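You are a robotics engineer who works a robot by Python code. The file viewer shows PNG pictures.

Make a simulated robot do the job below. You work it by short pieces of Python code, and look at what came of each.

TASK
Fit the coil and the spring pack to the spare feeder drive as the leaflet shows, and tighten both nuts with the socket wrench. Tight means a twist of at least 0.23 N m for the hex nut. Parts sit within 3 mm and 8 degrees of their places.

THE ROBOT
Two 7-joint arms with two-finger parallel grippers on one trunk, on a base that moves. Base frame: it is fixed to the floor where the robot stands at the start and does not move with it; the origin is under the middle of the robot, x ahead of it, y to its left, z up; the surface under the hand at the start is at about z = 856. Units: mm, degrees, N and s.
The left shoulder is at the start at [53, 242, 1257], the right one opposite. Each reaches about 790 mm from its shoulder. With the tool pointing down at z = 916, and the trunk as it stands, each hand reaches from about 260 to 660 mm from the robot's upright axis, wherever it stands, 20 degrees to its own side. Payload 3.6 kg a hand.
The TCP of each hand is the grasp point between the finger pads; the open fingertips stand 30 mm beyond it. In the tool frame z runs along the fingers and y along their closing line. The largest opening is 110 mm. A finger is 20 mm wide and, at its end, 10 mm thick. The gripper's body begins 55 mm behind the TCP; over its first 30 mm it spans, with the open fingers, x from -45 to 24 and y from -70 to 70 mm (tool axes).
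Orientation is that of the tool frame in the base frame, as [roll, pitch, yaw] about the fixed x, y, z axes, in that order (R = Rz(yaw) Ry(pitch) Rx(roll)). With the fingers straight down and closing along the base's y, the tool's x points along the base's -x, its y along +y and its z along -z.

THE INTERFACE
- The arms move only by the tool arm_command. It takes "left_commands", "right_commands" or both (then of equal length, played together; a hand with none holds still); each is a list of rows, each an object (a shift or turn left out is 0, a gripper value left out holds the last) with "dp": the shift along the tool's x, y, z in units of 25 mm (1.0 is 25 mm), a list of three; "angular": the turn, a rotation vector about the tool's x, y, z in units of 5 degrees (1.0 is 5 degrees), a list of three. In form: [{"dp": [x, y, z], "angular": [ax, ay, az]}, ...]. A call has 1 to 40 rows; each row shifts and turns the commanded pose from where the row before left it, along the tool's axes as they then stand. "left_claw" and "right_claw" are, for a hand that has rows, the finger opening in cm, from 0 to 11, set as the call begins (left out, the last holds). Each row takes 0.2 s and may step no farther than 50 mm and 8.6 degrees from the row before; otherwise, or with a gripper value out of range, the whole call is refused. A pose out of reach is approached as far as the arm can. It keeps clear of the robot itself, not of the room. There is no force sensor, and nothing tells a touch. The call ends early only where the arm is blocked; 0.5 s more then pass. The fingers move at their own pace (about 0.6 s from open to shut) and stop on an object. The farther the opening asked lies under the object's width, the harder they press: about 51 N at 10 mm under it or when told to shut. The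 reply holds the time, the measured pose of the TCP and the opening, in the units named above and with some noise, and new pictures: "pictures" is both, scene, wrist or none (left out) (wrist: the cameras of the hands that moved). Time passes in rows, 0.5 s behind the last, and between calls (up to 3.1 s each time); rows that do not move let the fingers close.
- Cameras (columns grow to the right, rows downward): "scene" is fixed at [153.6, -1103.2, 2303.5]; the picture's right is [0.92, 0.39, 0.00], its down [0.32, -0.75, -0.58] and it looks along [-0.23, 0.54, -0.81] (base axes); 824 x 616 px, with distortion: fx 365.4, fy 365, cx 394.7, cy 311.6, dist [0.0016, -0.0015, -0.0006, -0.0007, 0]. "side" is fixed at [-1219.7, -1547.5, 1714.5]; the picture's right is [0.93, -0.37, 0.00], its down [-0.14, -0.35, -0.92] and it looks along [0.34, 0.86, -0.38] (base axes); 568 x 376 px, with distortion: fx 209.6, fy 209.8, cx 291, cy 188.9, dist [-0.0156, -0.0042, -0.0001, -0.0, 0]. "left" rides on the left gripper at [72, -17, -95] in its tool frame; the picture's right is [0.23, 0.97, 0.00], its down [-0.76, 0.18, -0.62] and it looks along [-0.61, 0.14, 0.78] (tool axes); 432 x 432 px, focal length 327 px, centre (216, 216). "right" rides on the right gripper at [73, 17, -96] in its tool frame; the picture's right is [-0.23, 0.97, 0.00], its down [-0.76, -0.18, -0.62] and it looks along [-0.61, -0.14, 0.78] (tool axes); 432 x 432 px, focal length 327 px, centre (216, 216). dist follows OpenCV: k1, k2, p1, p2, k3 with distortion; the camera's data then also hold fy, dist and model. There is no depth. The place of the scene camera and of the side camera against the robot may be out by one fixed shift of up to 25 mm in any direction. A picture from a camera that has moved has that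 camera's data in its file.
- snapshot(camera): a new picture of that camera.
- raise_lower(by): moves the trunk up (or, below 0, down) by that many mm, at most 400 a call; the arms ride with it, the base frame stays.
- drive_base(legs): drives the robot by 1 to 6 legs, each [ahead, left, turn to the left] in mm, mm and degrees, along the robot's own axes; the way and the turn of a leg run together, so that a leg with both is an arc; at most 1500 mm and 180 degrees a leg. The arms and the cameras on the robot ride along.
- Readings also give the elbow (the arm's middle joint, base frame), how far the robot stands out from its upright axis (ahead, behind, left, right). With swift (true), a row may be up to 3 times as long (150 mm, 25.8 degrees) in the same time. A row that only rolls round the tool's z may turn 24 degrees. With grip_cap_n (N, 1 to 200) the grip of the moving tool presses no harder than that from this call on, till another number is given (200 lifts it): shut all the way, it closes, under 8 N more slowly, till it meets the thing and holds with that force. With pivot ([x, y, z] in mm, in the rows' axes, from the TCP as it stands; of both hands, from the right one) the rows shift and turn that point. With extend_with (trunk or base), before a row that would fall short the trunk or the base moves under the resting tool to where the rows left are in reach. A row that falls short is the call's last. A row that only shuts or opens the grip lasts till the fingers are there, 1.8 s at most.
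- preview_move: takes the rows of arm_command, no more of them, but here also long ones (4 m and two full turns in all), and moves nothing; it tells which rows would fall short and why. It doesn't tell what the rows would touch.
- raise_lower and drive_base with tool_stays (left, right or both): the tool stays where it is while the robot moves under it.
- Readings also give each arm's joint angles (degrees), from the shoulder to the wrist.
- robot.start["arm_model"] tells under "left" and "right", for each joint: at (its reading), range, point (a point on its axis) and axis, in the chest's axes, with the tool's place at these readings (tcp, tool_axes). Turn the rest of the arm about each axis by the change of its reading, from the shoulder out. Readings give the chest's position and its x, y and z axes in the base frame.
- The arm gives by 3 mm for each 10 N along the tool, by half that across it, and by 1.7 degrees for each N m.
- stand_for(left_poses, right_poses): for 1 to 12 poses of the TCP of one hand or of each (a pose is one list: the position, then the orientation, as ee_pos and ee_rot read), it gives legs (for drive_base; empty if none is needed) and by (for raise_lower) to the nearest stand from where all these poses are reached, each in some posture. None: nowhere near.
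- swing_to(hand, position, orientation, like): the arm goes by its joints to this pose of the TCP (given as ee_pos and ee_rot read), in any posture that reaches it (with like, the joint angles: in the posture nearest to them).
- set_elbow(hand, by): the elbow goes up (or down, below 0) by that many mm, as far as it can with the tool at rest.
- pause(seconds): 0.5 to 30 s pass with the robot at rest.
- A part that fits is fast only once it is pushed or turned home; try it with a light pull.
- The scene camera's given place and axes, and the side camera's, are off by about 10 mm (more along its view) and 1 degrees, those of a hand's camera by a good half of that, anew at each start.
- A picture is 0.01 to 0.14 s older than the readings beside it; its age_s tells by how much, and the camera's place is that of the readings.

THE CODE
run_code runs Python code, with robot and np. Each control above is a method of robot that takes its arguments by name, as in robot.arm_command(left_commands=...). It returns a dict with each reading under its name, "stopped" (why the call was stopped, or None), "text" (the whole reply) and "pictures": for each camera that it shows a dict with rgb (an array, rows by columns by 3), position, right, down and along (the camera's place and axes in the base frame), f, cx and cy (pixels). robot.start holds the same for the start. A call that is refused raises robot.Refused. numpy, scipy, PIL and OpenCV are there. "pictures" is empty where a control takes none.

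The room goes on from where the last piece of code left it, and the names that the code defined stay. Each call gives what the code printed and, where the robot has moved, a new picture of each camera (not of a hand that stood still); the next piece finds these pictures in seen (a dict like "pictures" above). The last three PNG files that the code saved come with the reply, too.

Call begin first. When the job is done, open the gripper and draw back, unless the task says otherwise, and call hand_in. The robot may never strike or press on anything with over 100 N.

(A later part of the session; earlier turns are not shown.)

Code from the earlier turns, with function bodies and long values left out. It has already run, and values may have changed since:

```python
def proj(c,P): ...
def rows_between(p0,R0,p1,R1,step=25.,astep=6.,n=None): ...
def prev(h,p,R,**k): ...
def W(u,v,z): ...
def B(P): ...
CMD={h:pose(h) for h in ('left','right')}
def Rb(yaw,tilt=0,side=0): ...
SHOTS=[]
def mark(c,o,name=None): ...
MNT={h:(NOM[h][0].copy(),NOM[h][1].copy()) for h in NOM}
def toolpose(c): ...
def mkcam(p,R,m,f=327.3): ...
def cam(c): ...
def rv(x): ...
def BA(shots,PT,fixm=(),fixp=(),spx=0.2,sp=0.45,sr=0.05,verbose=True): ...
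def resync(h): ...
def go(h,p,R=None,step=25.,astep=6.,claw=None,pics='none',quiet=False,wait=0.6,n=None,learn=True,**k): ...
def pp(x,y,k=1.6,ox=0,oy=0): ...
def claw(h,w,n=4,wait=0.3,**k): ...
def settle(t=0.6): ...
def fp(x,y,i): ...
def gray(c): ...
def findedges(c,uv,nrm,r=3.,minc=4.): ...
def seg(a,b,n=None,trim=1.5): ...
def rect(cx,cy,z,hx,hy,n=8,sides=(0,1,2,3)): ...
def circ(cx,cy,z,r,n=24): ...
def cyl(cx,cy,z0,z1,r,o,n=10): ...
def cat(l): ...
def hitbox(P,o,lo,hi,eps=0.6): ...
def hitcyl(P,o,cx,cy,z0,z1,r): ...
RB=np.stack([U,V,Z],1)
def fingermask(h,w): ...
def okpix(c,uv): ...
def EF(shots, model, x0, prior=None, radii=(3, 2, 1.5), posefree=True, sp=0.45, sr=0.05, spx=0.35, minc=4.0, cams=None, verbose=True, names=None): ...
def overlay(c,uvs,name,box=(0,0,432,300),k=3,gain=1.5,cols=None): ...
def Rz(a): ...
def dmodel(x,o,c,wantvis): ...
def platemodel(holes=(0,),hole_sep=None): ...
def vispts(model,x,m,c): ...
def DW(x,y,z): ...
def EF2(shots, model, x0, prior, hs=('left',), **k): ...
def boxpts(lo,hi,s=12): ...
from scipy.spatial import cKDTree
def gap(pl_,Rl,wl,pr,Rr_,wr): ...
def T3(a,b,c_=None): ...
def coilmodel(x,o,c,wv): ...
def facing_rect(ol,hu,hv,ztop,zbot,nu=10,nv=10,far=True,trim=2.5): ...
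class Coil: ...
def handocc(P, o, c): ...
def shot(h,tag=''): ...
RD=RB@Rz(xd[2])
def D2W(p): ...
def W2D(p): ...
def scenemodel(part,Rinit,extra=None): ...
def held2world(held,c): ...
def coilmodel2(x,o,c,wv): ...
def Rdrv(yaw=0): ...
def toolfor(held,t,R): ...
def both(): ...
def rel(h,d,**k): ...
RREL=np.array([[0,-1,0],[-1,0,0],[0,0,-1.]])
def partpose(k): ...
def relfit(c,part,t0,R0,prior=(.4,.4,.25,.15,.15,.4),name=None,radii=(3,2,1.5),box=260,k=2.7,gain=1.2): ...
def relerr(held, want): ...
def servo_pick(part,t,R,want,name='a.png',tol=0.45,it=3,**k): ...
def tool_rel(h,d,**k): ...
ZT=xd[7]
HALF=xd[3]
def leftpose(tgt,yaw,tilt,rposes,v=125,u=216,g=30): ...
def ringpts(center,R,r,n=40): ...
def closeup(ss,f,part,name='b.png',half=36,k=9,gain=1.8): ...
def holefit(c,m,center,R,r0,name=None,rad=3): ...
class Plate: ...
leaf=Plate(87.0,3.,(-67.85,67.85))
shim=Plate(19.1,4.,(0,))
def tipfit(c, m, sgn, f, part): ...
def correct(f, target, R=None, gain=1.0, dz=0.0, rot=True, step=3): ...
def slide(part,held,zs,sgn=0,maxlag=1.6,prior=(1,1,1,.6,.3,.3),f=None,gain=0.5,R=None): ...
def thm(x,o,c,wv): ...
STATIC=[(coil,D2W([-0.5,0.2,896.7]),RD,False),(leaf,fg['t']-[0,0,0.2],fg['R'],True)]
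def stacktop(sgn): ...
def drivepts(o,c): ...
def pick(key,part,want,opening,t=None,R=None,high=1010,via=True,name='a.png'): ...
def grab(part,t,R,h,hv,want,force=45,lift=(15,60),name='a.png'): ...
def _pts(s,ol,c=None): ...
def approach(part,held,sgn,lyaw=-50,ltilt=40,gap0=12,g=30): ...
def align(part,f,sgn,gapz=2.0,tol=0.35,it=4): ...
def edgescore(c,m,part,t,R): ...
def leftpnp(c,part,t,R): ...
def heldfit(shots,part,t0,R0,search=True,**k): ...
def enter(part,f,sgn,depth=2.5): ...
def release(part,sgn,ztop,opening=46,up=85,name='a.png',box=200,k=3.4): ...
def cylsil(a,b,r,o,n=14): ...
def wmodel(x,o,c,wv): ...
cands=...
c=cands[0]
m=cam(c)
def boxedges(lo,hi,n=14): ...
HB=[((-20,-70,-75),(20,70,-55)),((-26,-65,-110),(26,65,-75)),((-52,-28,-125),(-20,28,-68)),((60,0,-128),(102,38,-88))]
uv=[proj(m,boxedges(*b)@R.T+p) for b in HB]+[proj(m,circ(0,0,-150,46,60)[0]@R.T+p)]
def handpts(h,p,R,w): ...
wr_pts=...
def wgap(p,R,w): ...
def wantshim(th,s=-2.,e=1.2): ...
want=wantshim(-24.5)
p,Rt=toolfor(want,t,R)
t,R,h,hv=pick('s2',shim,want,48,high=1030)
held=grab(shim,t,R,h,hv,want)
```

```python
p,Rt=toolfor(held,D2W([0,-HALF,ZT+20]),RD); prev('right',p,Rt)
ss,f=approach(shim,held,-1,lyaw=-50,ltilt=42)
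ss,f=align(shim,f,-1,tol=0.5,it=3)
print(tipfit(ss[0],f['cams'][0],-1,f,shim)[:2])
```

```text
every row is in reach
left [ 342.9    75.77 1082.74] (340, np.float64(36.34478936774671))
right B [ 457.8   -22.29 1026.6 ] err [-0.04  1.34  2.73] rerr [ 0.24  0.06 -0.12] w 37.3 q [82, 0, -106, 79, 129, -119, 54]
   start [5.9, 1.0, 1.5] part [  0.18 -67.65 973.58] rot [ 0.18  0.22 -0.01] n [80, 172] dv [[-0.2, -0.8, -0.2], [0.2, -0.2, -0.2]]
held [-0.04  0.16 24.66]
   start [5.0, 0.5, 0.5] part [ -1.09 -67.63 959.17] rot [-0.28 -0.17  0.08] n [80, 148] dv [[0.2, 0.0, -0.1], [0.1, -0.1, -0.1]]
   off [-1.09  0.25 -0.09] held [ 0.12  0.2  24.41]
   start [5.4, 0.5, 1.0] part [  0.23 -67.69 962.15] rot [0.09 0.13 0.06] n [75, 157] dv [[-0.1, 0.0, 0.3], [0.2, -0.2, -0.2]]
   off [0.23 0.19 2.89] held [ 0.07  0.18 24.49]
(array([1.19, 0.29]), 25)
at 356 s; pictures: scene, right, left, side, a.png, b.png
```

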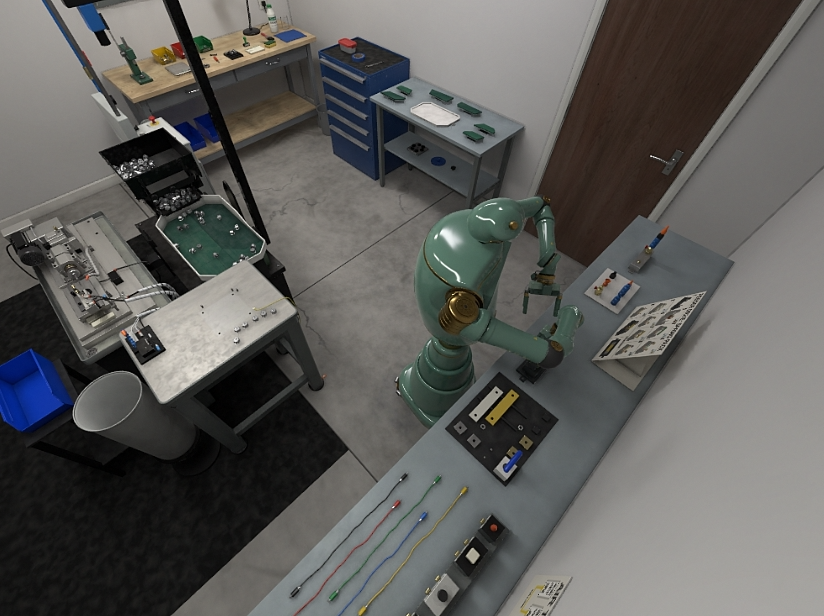

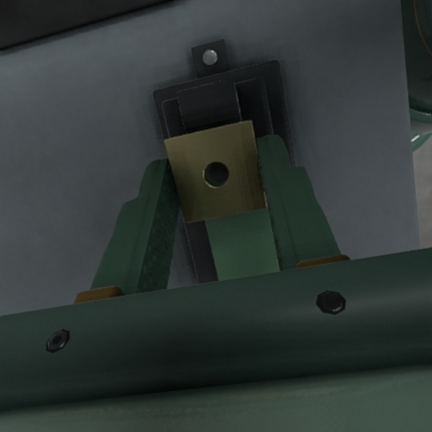

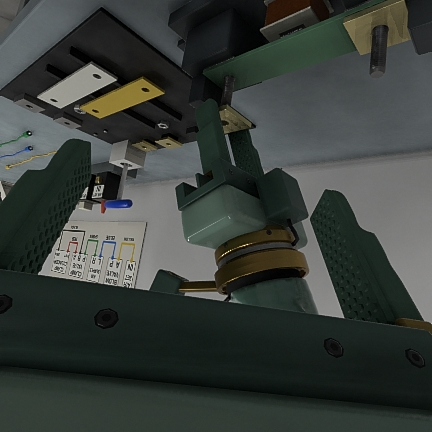

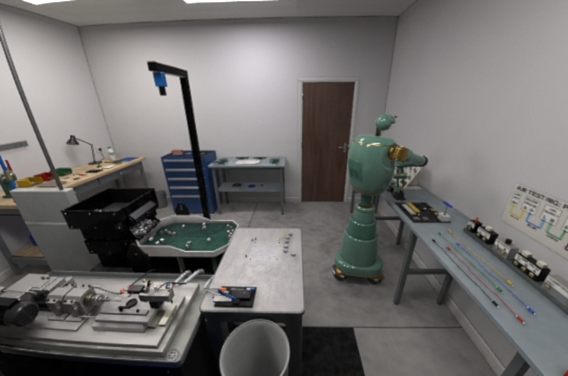

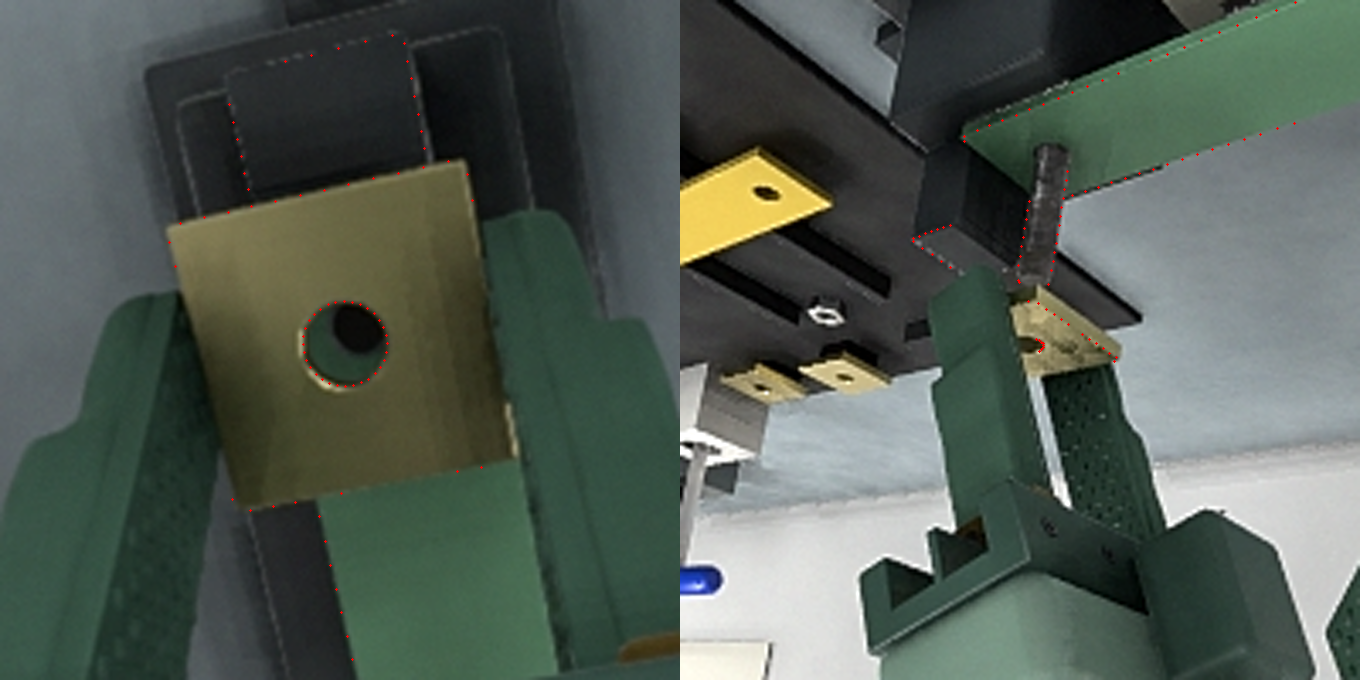

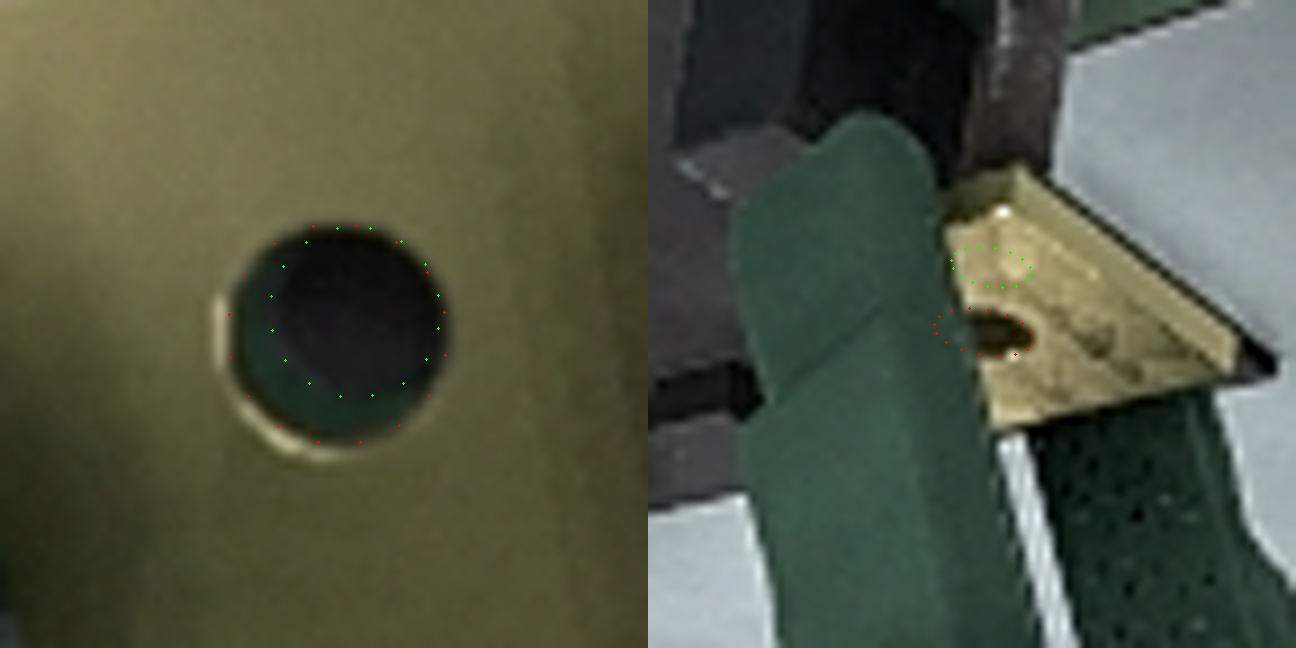

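```python
def lowtip(f):
    p,R=f['tool']; return min((p+R@np.array([x,0,30]))[2] for x in (-10,10))-(f['t'][2]-shim.th)
held=f['held']; print('fingertip below shim',lowtip(f))
ss,f,ok=enter(shim,f,-1)
if ok: ss,f=slide(shim,held,[946,938,930,924.5],sgn=-1,f=f)
heldfit(ss,shim,*held2world(held,ss[0]),prior=(1,1,1,.6,.6,.3),box=150,k=4.6,search=False);
```

```text
fingertip below shim -4.704673274473976
   start [5.8, 1.0, 1.5] part [  0.19 -68.   956.72] rot [0.05 0.11 0.02] n [80, 149] dv [[-0.0, -0.1, 0.0], [0.1, -0.0, -0.1]]
   entered [ 0.19 -0.12 -2.54] held [ 0.09  0.19 24.48] armlag -0.1
   start [5.0, -1.5, -1.5] part [  0.6  -66.38 942.9 ] rot [0.45 0.3  0.21] n [57, 119] dv [[-0.1, -0.4, -2.5], [-0.1, 0.1, 0.0]]
   to 946 lag -3.1 held [ 0.45  0.34 24.07] armlag 0.3
   start [0.0, -2.0, -1.5] part [  0.58 -66.49 938.58] rot [0.08 0.37 0.05] n [51, 116] dv [[0.3, 0.4, -1.4], [-0.1, 0.1, 0.0]]
   to 938 lag 0.58 held [ 0.28  0.21 24.13] armlag -0.1
   start [0.0, -2.0, -1.5] part [  0.26 -67.5  928.77] rot [0.   0.2  0.06] n [56, 117] dv [[-0.4, -0.2, -1.6], [-0.1, 0.0, -0.0]]
   to 930 lag -1.23 held [ 0.27  0.23 24.15] armlag -0.4
   start [0.0, -2.0, -1.5] part [  0.12 -67.61 925.73] rot [0.1  0.08 0.15] n [59, 115] dv [[0.3, -0.6, -2.4], [-0.2, 0.1, 0.1]]
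   to 924.5 lag 1.23 held [ 0.48  0.26 23.91] armlag 1.8
part [  0.1  -67.62 925.81] rot [0.06 0.12 0.17] n [59, 115] dv [[0.3, -0.6, -2.3], [-0.2, 0.1, 0.1]]
at 365 s; pictures: scene, right, side, b.png, a.png
```

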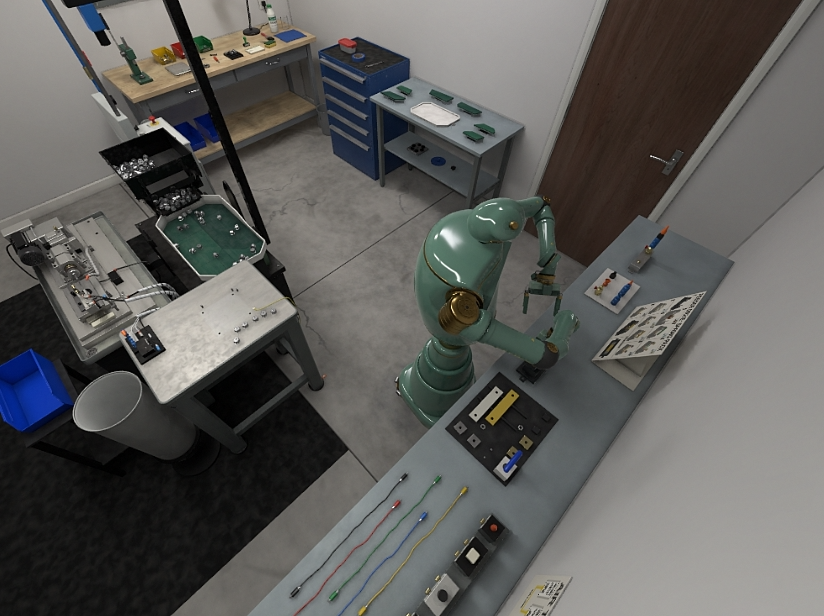

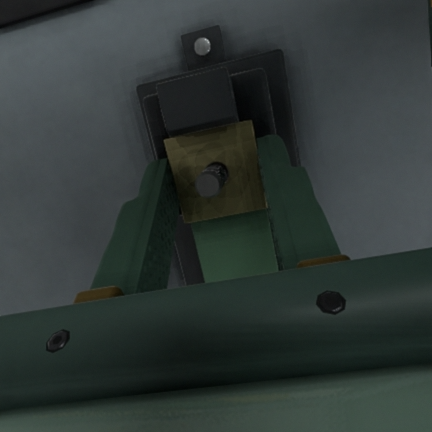

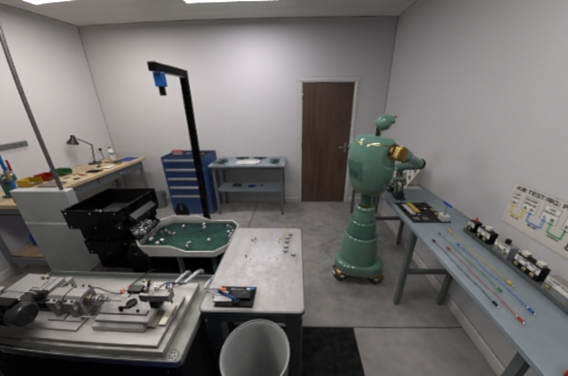

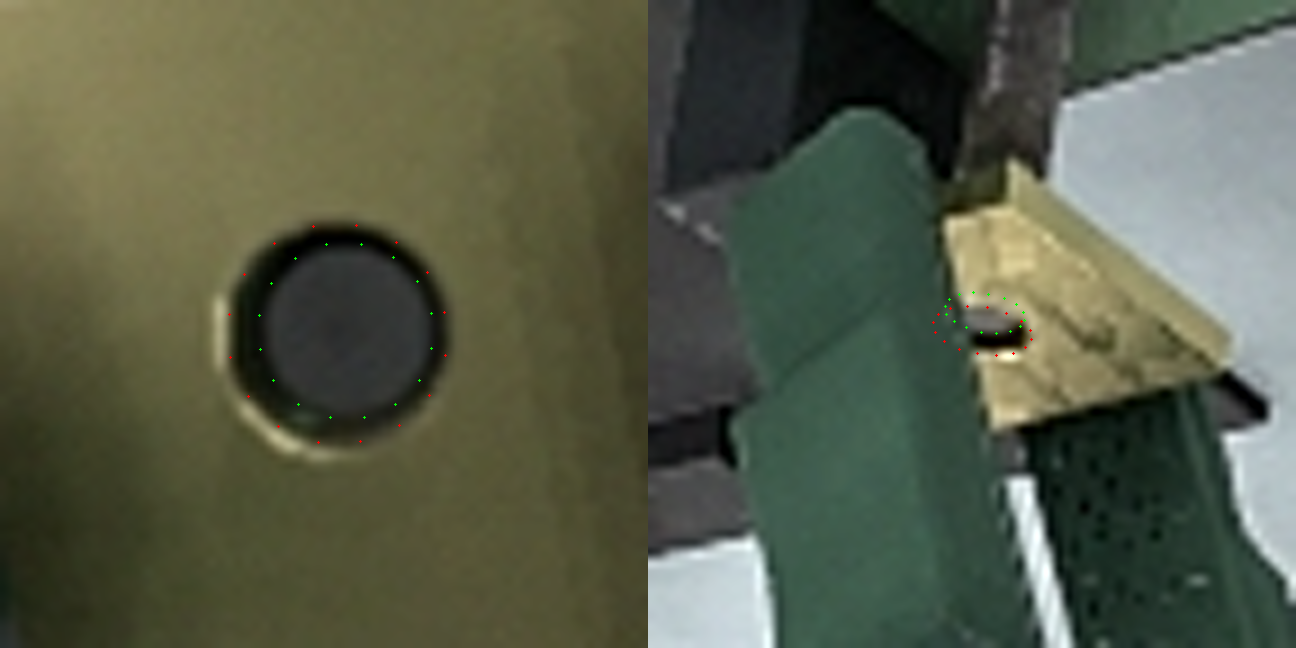

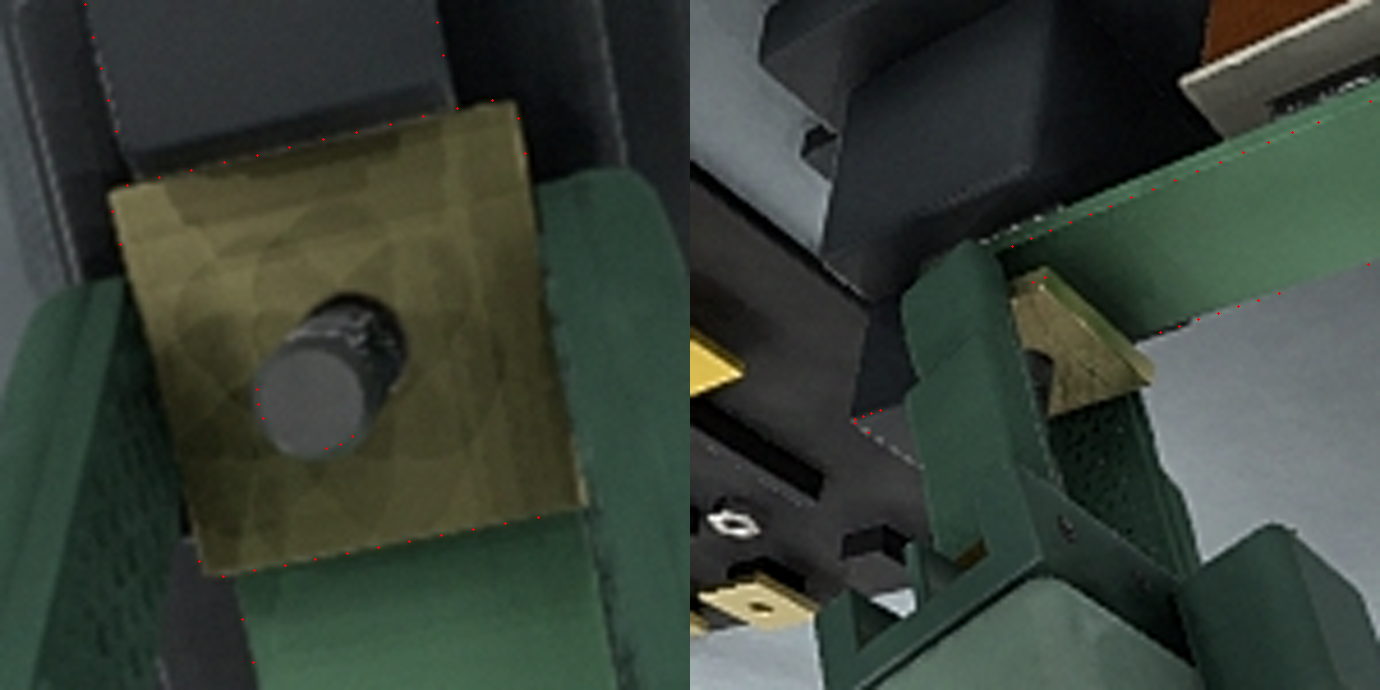

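```python
def handocc(P,o,c):
    if c['h']=='right' or 'rpose' not in c: return np.zeros(len(P),bool)
    p,R=c['rpose']; w=c['rw']; Pl=(P-p)@R; ol=(o-p)@R; out=np.zeros(len(P),bool)
    for lo,hi in [((-11.5,w/2-1,8),(11.5,w/2+12,31.5)),((-11.5,-w/2-12,8),(11.5,-w/2+1,31.5)),((-11.5,w/2-1,-60),(11.5,w/2+18,12)),((-11.5,-w/2-18,-60),(11.5,-w/2+1,12)),((-24,-58,-200),(24,58,-55)),((-47,-22,-100),(-20,22,-58))]:
        out|=hitbox(Pl,ol,lo,hi,0)
    return out
ss=both(); f=heldfit(ss,shim,*held2world(held,ss[0]),prior=(1,1,1,.6,.6,.3),name=None); print(W2D(held2world(held,ss[0])[0]))
if W2D(f['t'])[2]>925.8: ss,f=slide(shim,held,[925.],sgn=-1,f=f)
ss,fg=release(shim,-1,920.5,opening=45)
```

```text
start [5.3, 0.5, 0.5] part [ -0.74 -68.49 928.73] rot [-0.11 -0.13 -0.02] n [58, 136] dv [[0.1, -0.6, -0.3], [-0.1, -0.0, -0.1]]
[ -0.95 -67.7  928.58]
   start [5.0, -0.5, 0.5] part [ -0.68 -68.57 925.26] rot [-0.17 -0.19  0.  ] n [58, 133] dv [[-0.1, 0.2, 0.1], [-0.1, -0.1, -0.1]]
   to 925.0 lag 0.26 held [ 0.2   0.15 24.25] armlag 1.6
right width 45.3 None
part [ -0.36 -68.6  920.16] rot [0.08 0.02 0.19] n [98, 204] dv [[0.1, -0.3, -3.6], [0.1, 0.1, -0.1]]
at 371 s; pictures: scene, right, side, a.png
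```

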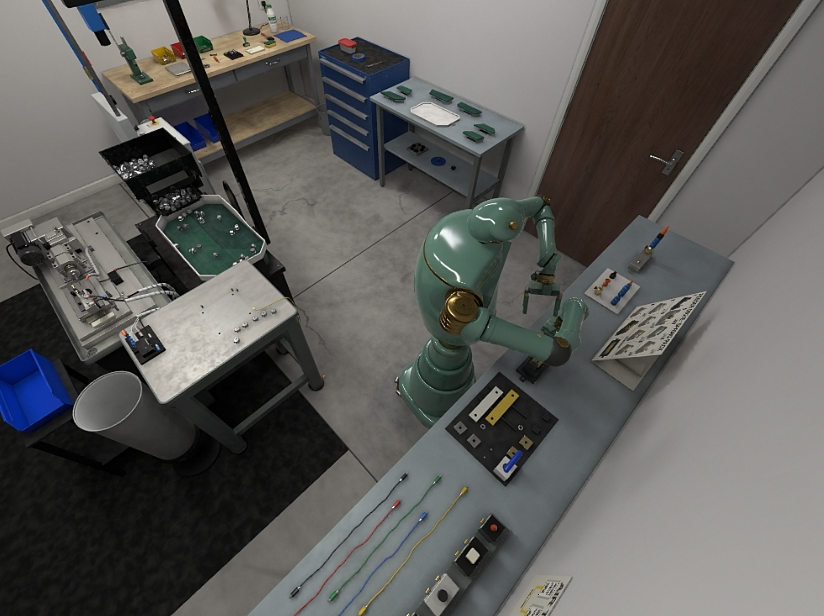

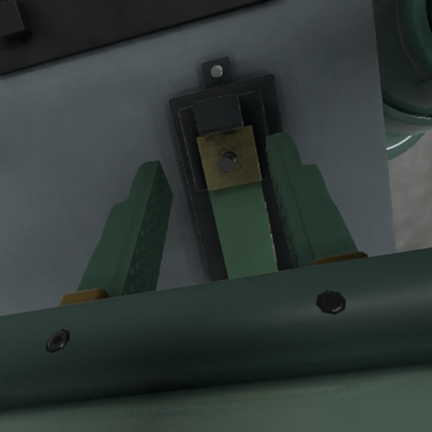

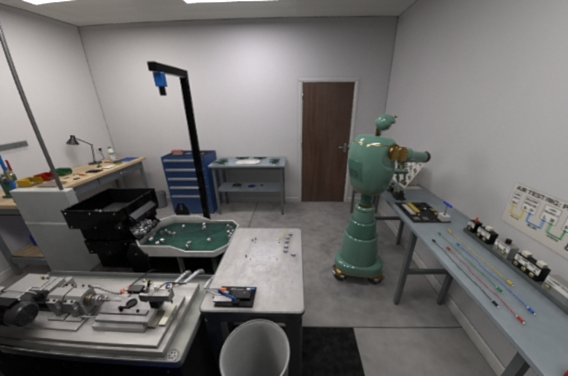

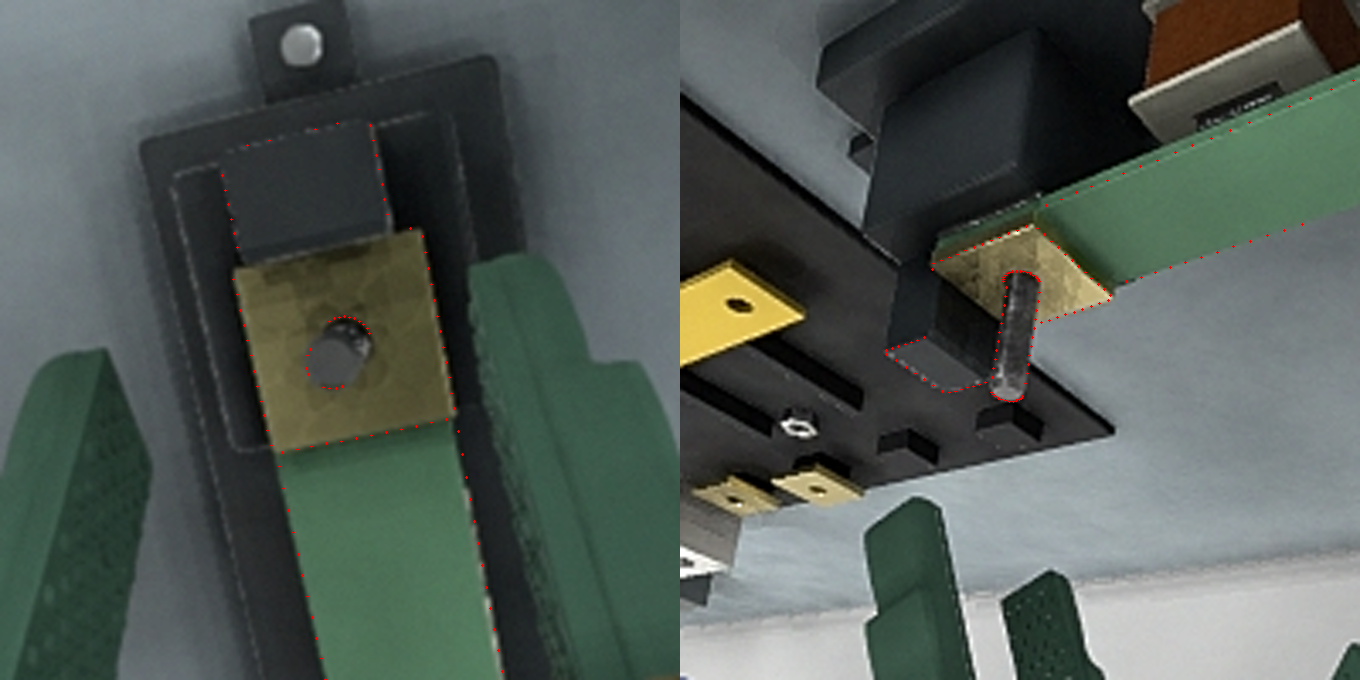

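```python
STATIC.append((shim,fg['t'],fg['R'],True))
want=(np.array([-17,0,24.3]),RREL.T.copy())
t,R=partpose('w'); p,Rt=toolfor(want,t,R)
go('right',W(480,-150,1030),Rt,step=25)
prev('right',p,Rt)
t,R,h,hv=pick('w',leaf,want,42.5,high=1000)
c=SHOTS[-1]; m=cam(c)
overlay(c,[proj(m,np.concatenate([seg(W(370,v,868),W(470,v,868),30)[0] for v in (-309,-301)])),proj(m,np.concatenate([rect(0,s_*26.8,30,10,5.5,8)[0] for s_ in (-1,1)])@Rt.T+p)],'a.png',box=(60,0,400,280),k=3.5,gain=1.6);
```

```text
right B [ 477.74 -150.39 1031.2 ] err [-2.26 -0.39  1.2 ] rerr [0.1  0.   0.04] w 45.3 q [74, 41, -96, 120, 99, -99, 45]
every row is in reach
right B [ 419.52 -323.17 1002.5 ] err [-1.58 -0.25  2.5 ] rerr [0.1  0.1  0.04] w 42.5 q [61, 75, -101, 142, 77, -87, 32]
right B [ 419.93 -322.34  915.5 ] err [-1.17  0.57 -0.28] rerr [0.1  0.1  0.04] w 42.5 q [51, 67, -103, 129, 62, -76, 29]
  in tool [-16.57  -0.38  45.16] need [ 0.7  -0.36  0.96] [ 0.05 -0.35 -0.05] n 109
  in tool [-17.35  -0.55  43.14] need [-0.09 -0.51 -1.06] [ 0.07 -0.33 -0.04] n 98
  in tool [-17.95   0.43  44.85] need [-0.68  0.48  0.66] [ 0.08 -0.36 -0.03] n 103
  in tool [-17.14  -0.05  43.46] need [ 0.06 -0.04 -0.76] [ 0.03 -0.27 -0.03] n 97
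at 382 s; pictures: scene, right, side, a.png
```

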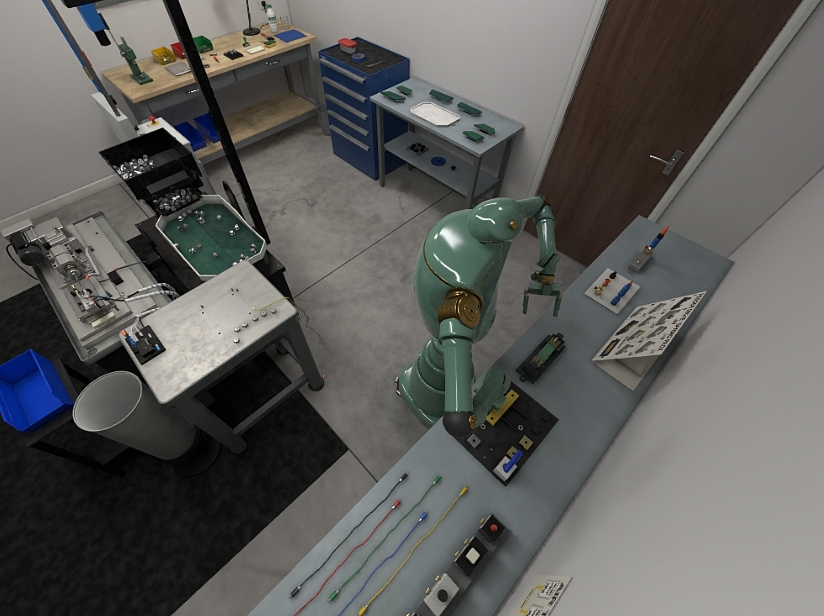

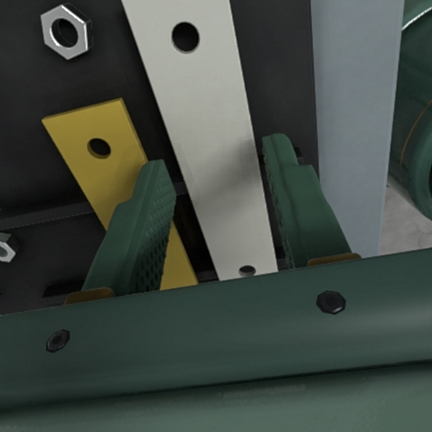

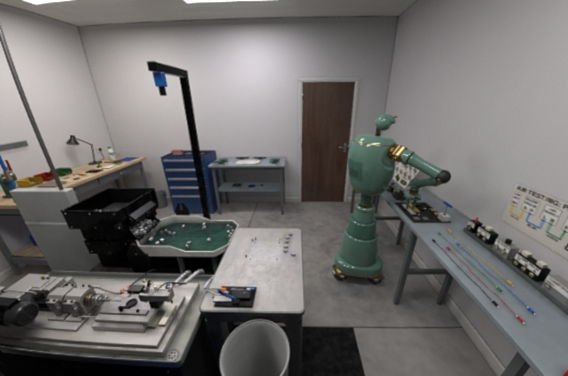

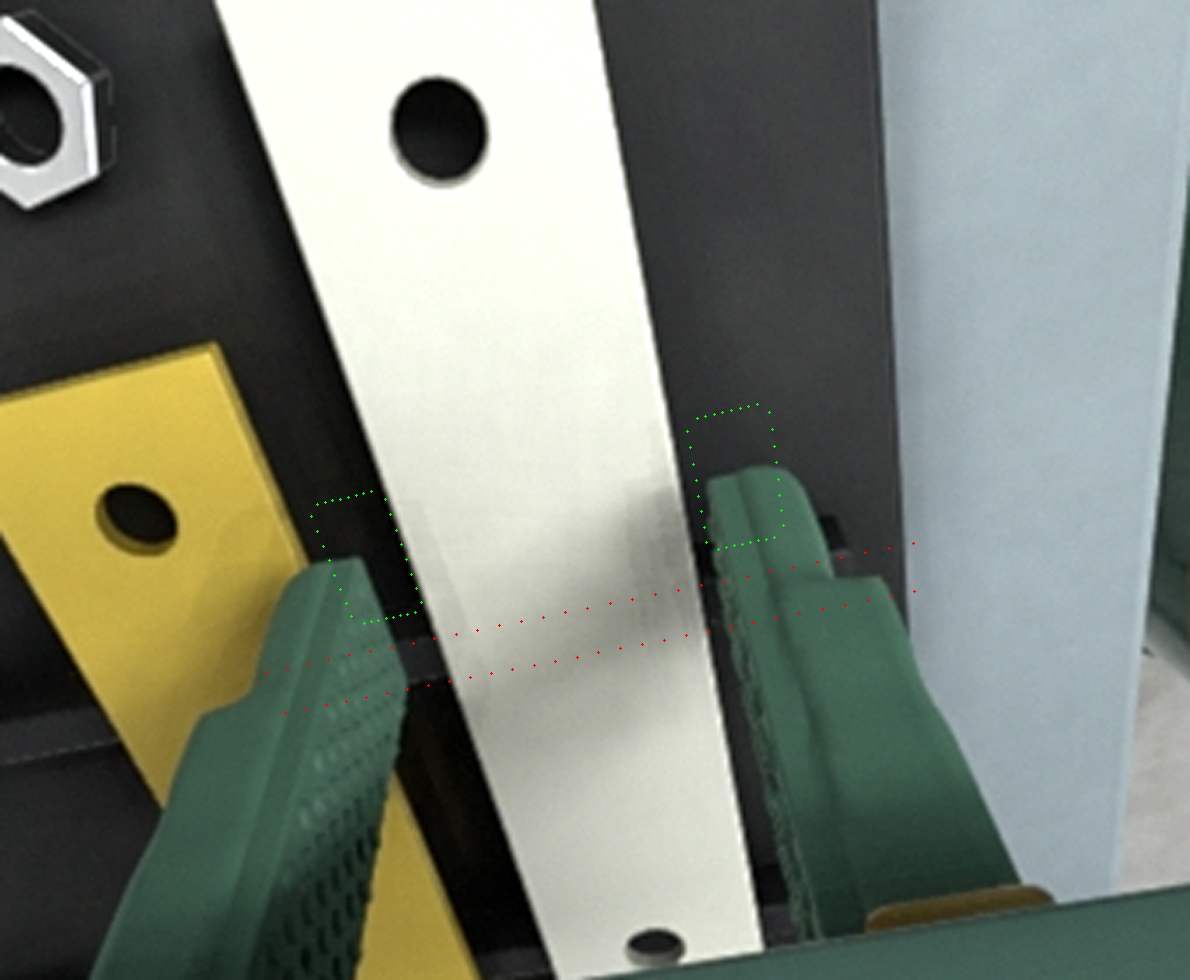

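```python
held=grab(leaf,t,R,h,hv,want,name=None)
ss,f=approach(leaf,held,0,lyaw=-38,ltilt=40)
ss,f=align(leaf,f,0,tol=0.45,it=3,gapz=2.5)
```

```text
down [-16.58   0.2   23.44] need(bench) [-0.21 -0.54  0.78] [ 0.04 -0.28 -0.02]
  down [-15.78  -0.26  25.17] need(bench) [ 0.26 -1.33 -0.95] [ 0.06 -0.27 -0.04]
right width 36.5 None
  shut [-16.     0.14  24.98] (array([1.18, 0.18, 0.81]), array([-0.04, -0.42,  0.16]))
right B [ 420.08 -324.24  970.5 ] err [-1.32 -1.41 -1.  ] rerr [ 0.09  0.09 -0.08] w 36.5 q [56, 72, -100, 138, 71, -83, 31]
  lifted [-16.04   0.35  25.09] (array([1.27, 0.21, 1.01]), array([-0.31, -0.73, -0.05]))
left [ 381.58  113.56 1048.69] (260, np.float64(30.150329720696895))
NOTE None ['right hand out of reach, approached as far as the arm can: row 3 (row 3: joint 4 at its end (1 is at the shoulder); short by 8.0 mm and 0.0 degrees)']
resync
right B [ 455.09   17.62 1025.  ] err [-2.44 -0.63 -0.55] rerr [-0.17  0.11  0.01] w 36.5 q [74, 8, -94, 91, 104, -103, 49]
   start [4.9, 1.0, 1.0] part [ -0.83  -0.71 971.9 ] rot [-0.46  0.35  0.  ] n [61, 279] dv [[0.0, -0.3, 0.3], [-0.0, -0.0, -0.1]]
held [-16.05   0.32  25.2 ]
   start [5.9, 0.0, 0.0] part [  0.34  -0.   959.48] rot [ 0.21 -0.23  0.09] n [59, 252] dv [[0.5, -0.1, -0.1], [-0.1, -0.1, -0.1]]
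   off [ 0.34 -0.    1.23] held [-15.99   0.43  24.97]
at 401 s; pictures: scene, right, left, side, a.png, b.png
```

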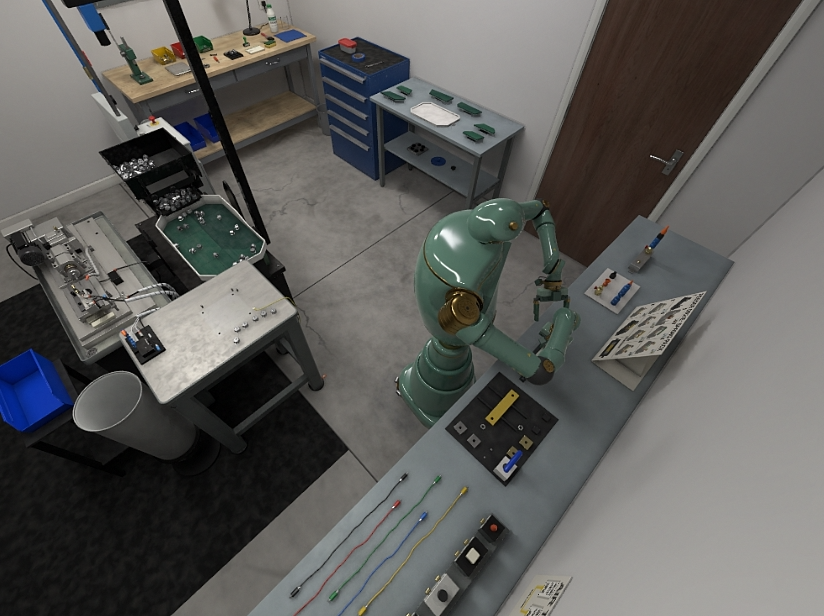

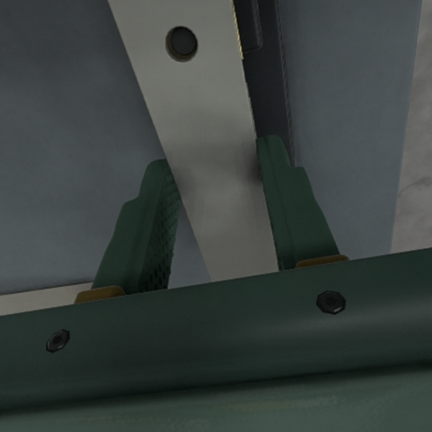

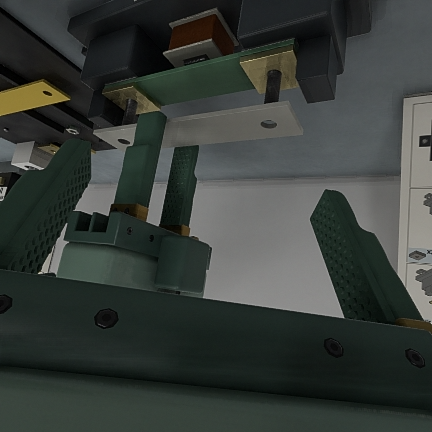

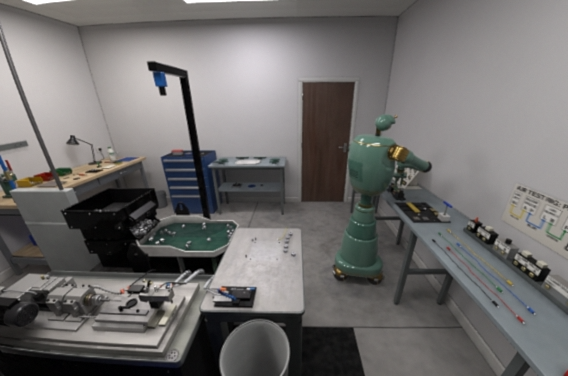

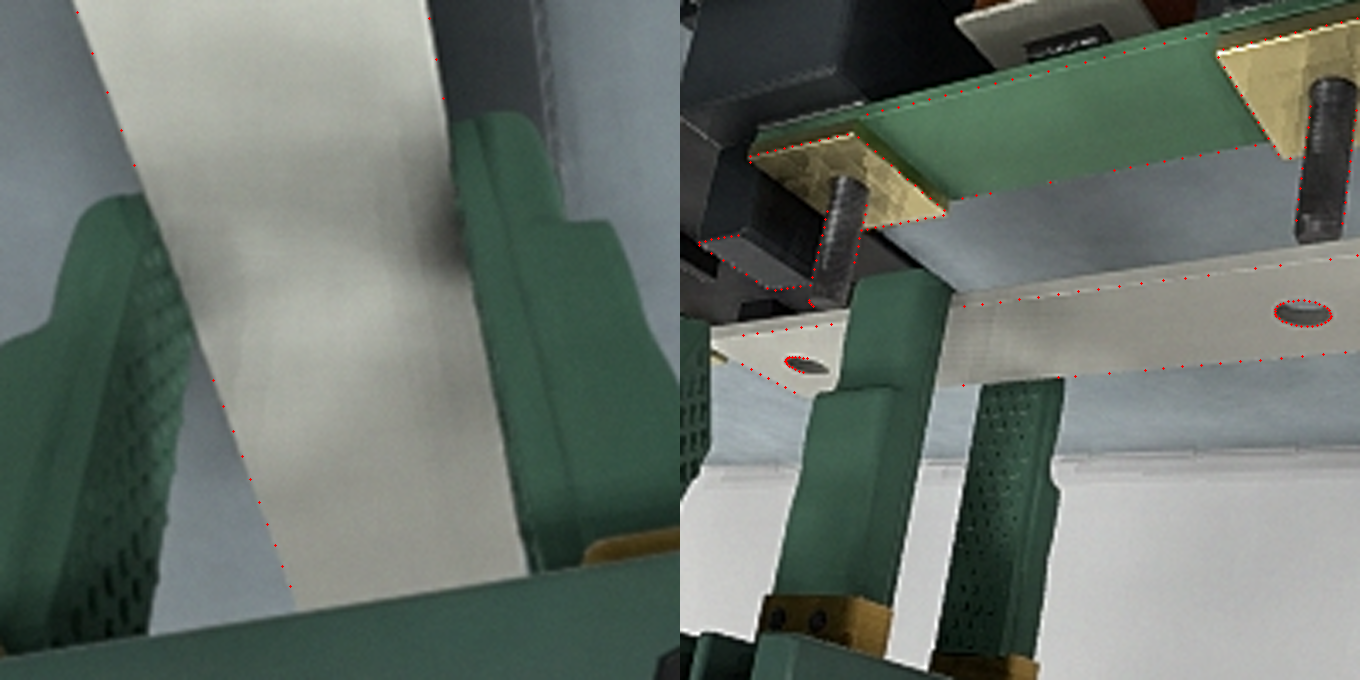

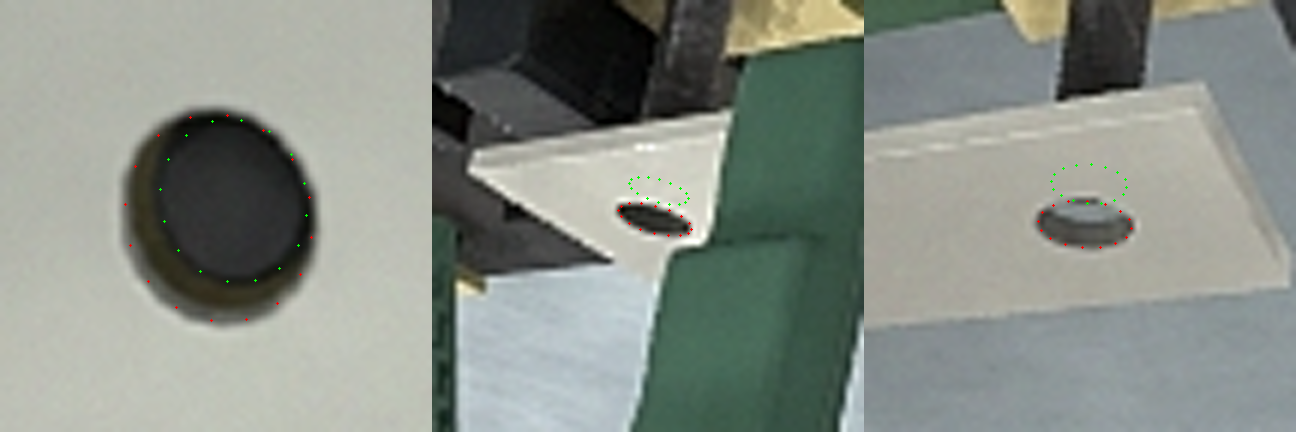

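```python
held=f['held']
ss,f,ok=enter(leaf,f,0,depth=3)
if ok: 
    ss,f=slide(leaf,held,[945,937,927],f=f)
    if W2D(f['t'])[2]<928.6:
        ss,f=slide(leaf,held,[923.2],f=f)
        ss,fg=release(leaf,0,924.,box=330,k=2.1,up=95)
```

```text
start [6.6, 0.0, 0.5] part [ -0.27  -0.1  955.51] rot [ 0.19 -0.18  0.02] n [62, 245] dv [[-0.2, -0.1, -0.3], [-0.1, -0.2, -0.2]]
   entered [-0.27 -0.1  -2.74] held [-15.96   0.42  24.75] armlag -0.1
   start [6.0, 0.5, 1.0] part [ -0.71   0.66 945.41] rot [ 0.2   0.13 -0.08] n [47, 195] dv [[-0.2, -0.2, -0.2], [-0.1, -0.0, 0.0]]
   to 945 lag 0.41 held [-15.96   0.35  24.87] armlag 0.3
   start [5.5, 0.5, 0.5] part [  0.08   0.01 936.79] rot [ 0.05  0.06 -0.17] n [38, 200] dv [[-0.5, 0.3, -0.6], [0.0, -0.1, -0.1]]
   to 937 lag -0.21 held [-15.63   0.45  24.05] armlag 0.0
   start [5.0, 0.5, 0.5] part [ -0.29   0.01 926.8 ] rot [ 0.12  0.17 -0.11] n [47, 187] dv [[0.4, 0.0, -0.7], [0.2, -0.2, -0.1]]
   to 927 lag -0.2 held [-15.7    0.35  24.31] armlag -0.2
   start [5.0, 0.0, 1.0] part [ -0.1   -0.22 924.73] rot [ 0.19  0.42 -0.14] n [45, 161] dv [[0.2, 0.3, -0.8], [0.0, -0.0, -0.0]]
   to 923.2 lag 1.53 held [-15.8    0.34  24.34] armlag 1.3
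right width 45.8 None
part [ -0.41  -0.17 924.56] rot [ 0.1  -0.06 -0.13] n [154, 224] dv [[-0.5, -1.3, -0.9], [-0.2, -0.0, 0.0]]
at 415 s; pictures: scene, right, side, b.png, a.png
```

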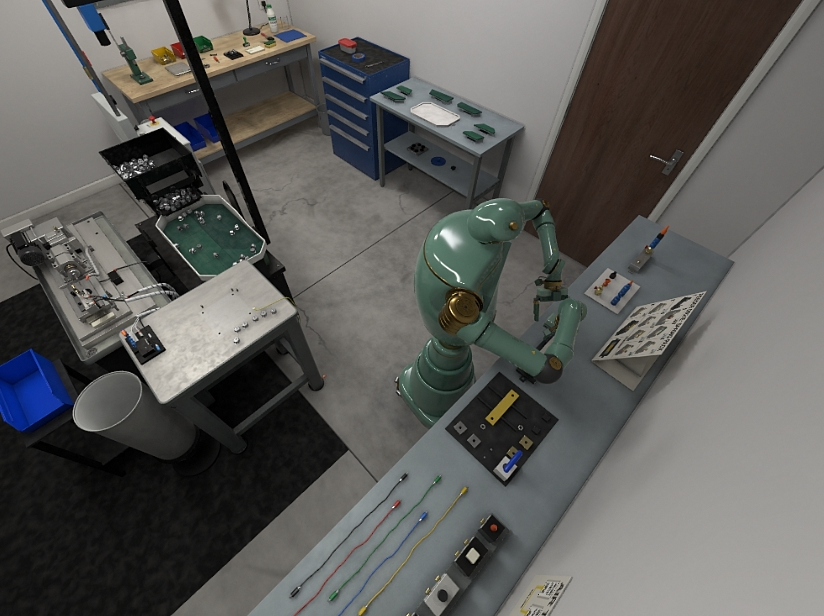

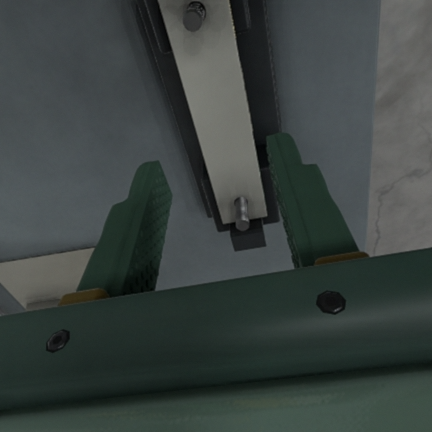

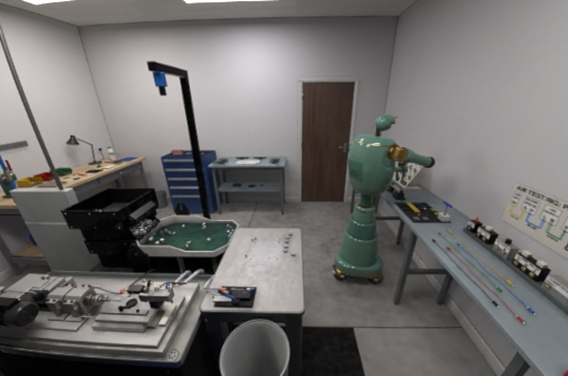

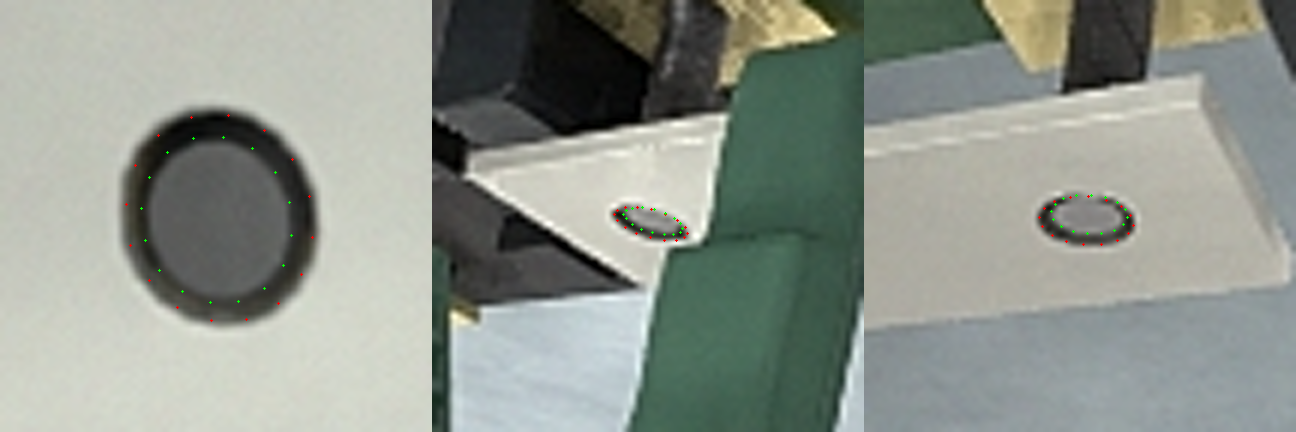

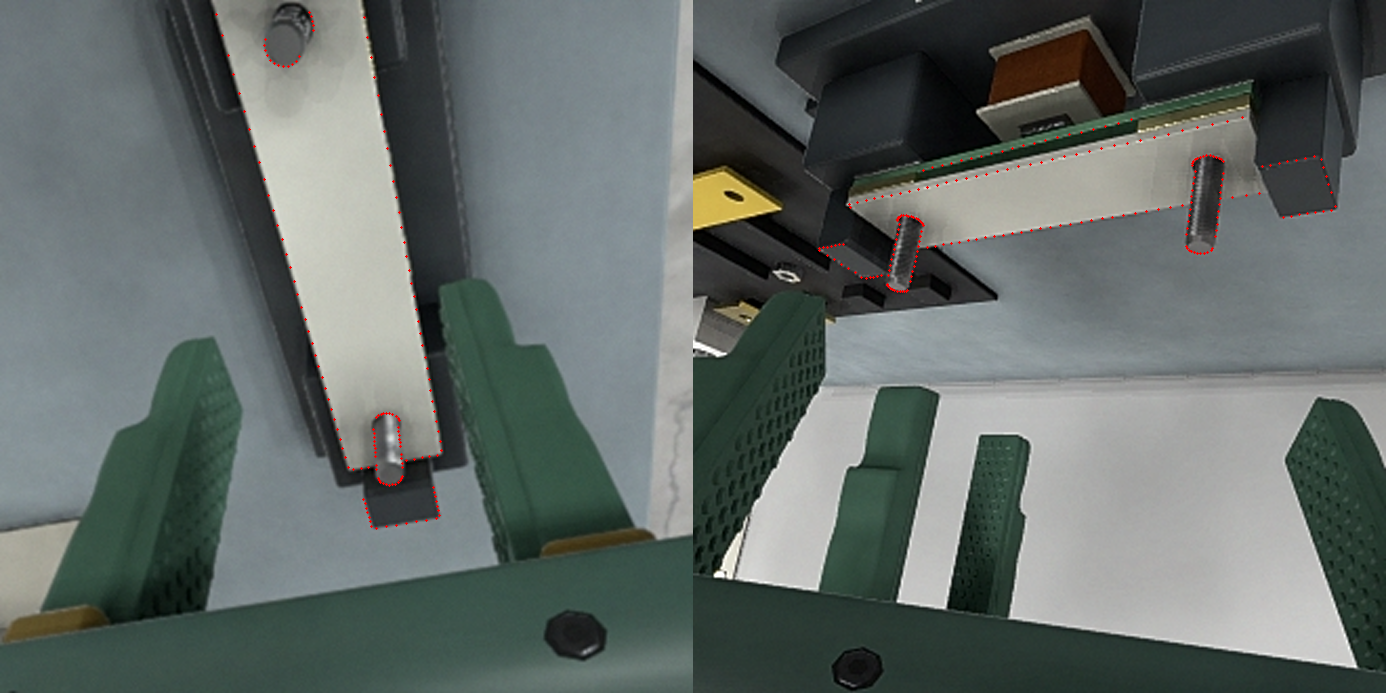

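```python
STATIC=[(a,b,c_,False) for a,b,c_,_ in STATIC]; STATIC.append((leaf,fg['t']-[0,0,0.1],fg['R'],True))
go('left',W(350,230,1080),Rb(-50,40),quiet=True)
t,R=partpose('s3')
for th in (-7,-10,-13):
    w_=wantshim(th,s=-1); p,Rt=toolfor(w_,t,R); print(th,[round(wgap(p+[0,0,dz],Rt,46),1) for dz in (0,10,20,50,110)])
    p1,R1=toolfor(w_,D2W([0,HALF,ZT+45]),RD); p0,R0=CMD['right']
    print(robot.preview_move(right_commands=rows_between(p0,R0,p1,R1)+rows_between(p1,R1,p1-[0,0,72],R1))['text'])
```

```text
-7 [np.float64(3.8), np.float64(12.6), np.float64(22.4), np.float64(52.3), np.float64(80.7)]
every row is in reach
-10 [np.float64(12.1), np.float64(19.4), np.float64(28.4), np.float64(57.4), np.float64(80.8)]
every row is in reach
-13 [np.float64(20.3), np.float64(26.9), np.float64(35.1), np.float64(62.9), np.float64(80.9)]
right hand would fall short: row 6, 7 (row 6: joint 2 at its end (1 is at the shoulder); short by 6.0 mm and 0.0 degrees; the last pose is in reach with the trunk moved by -100.0 mm; with extend_with the robot looks for a place from which the rows are in reach)
at 417 s; pictures: scene, left, side
```

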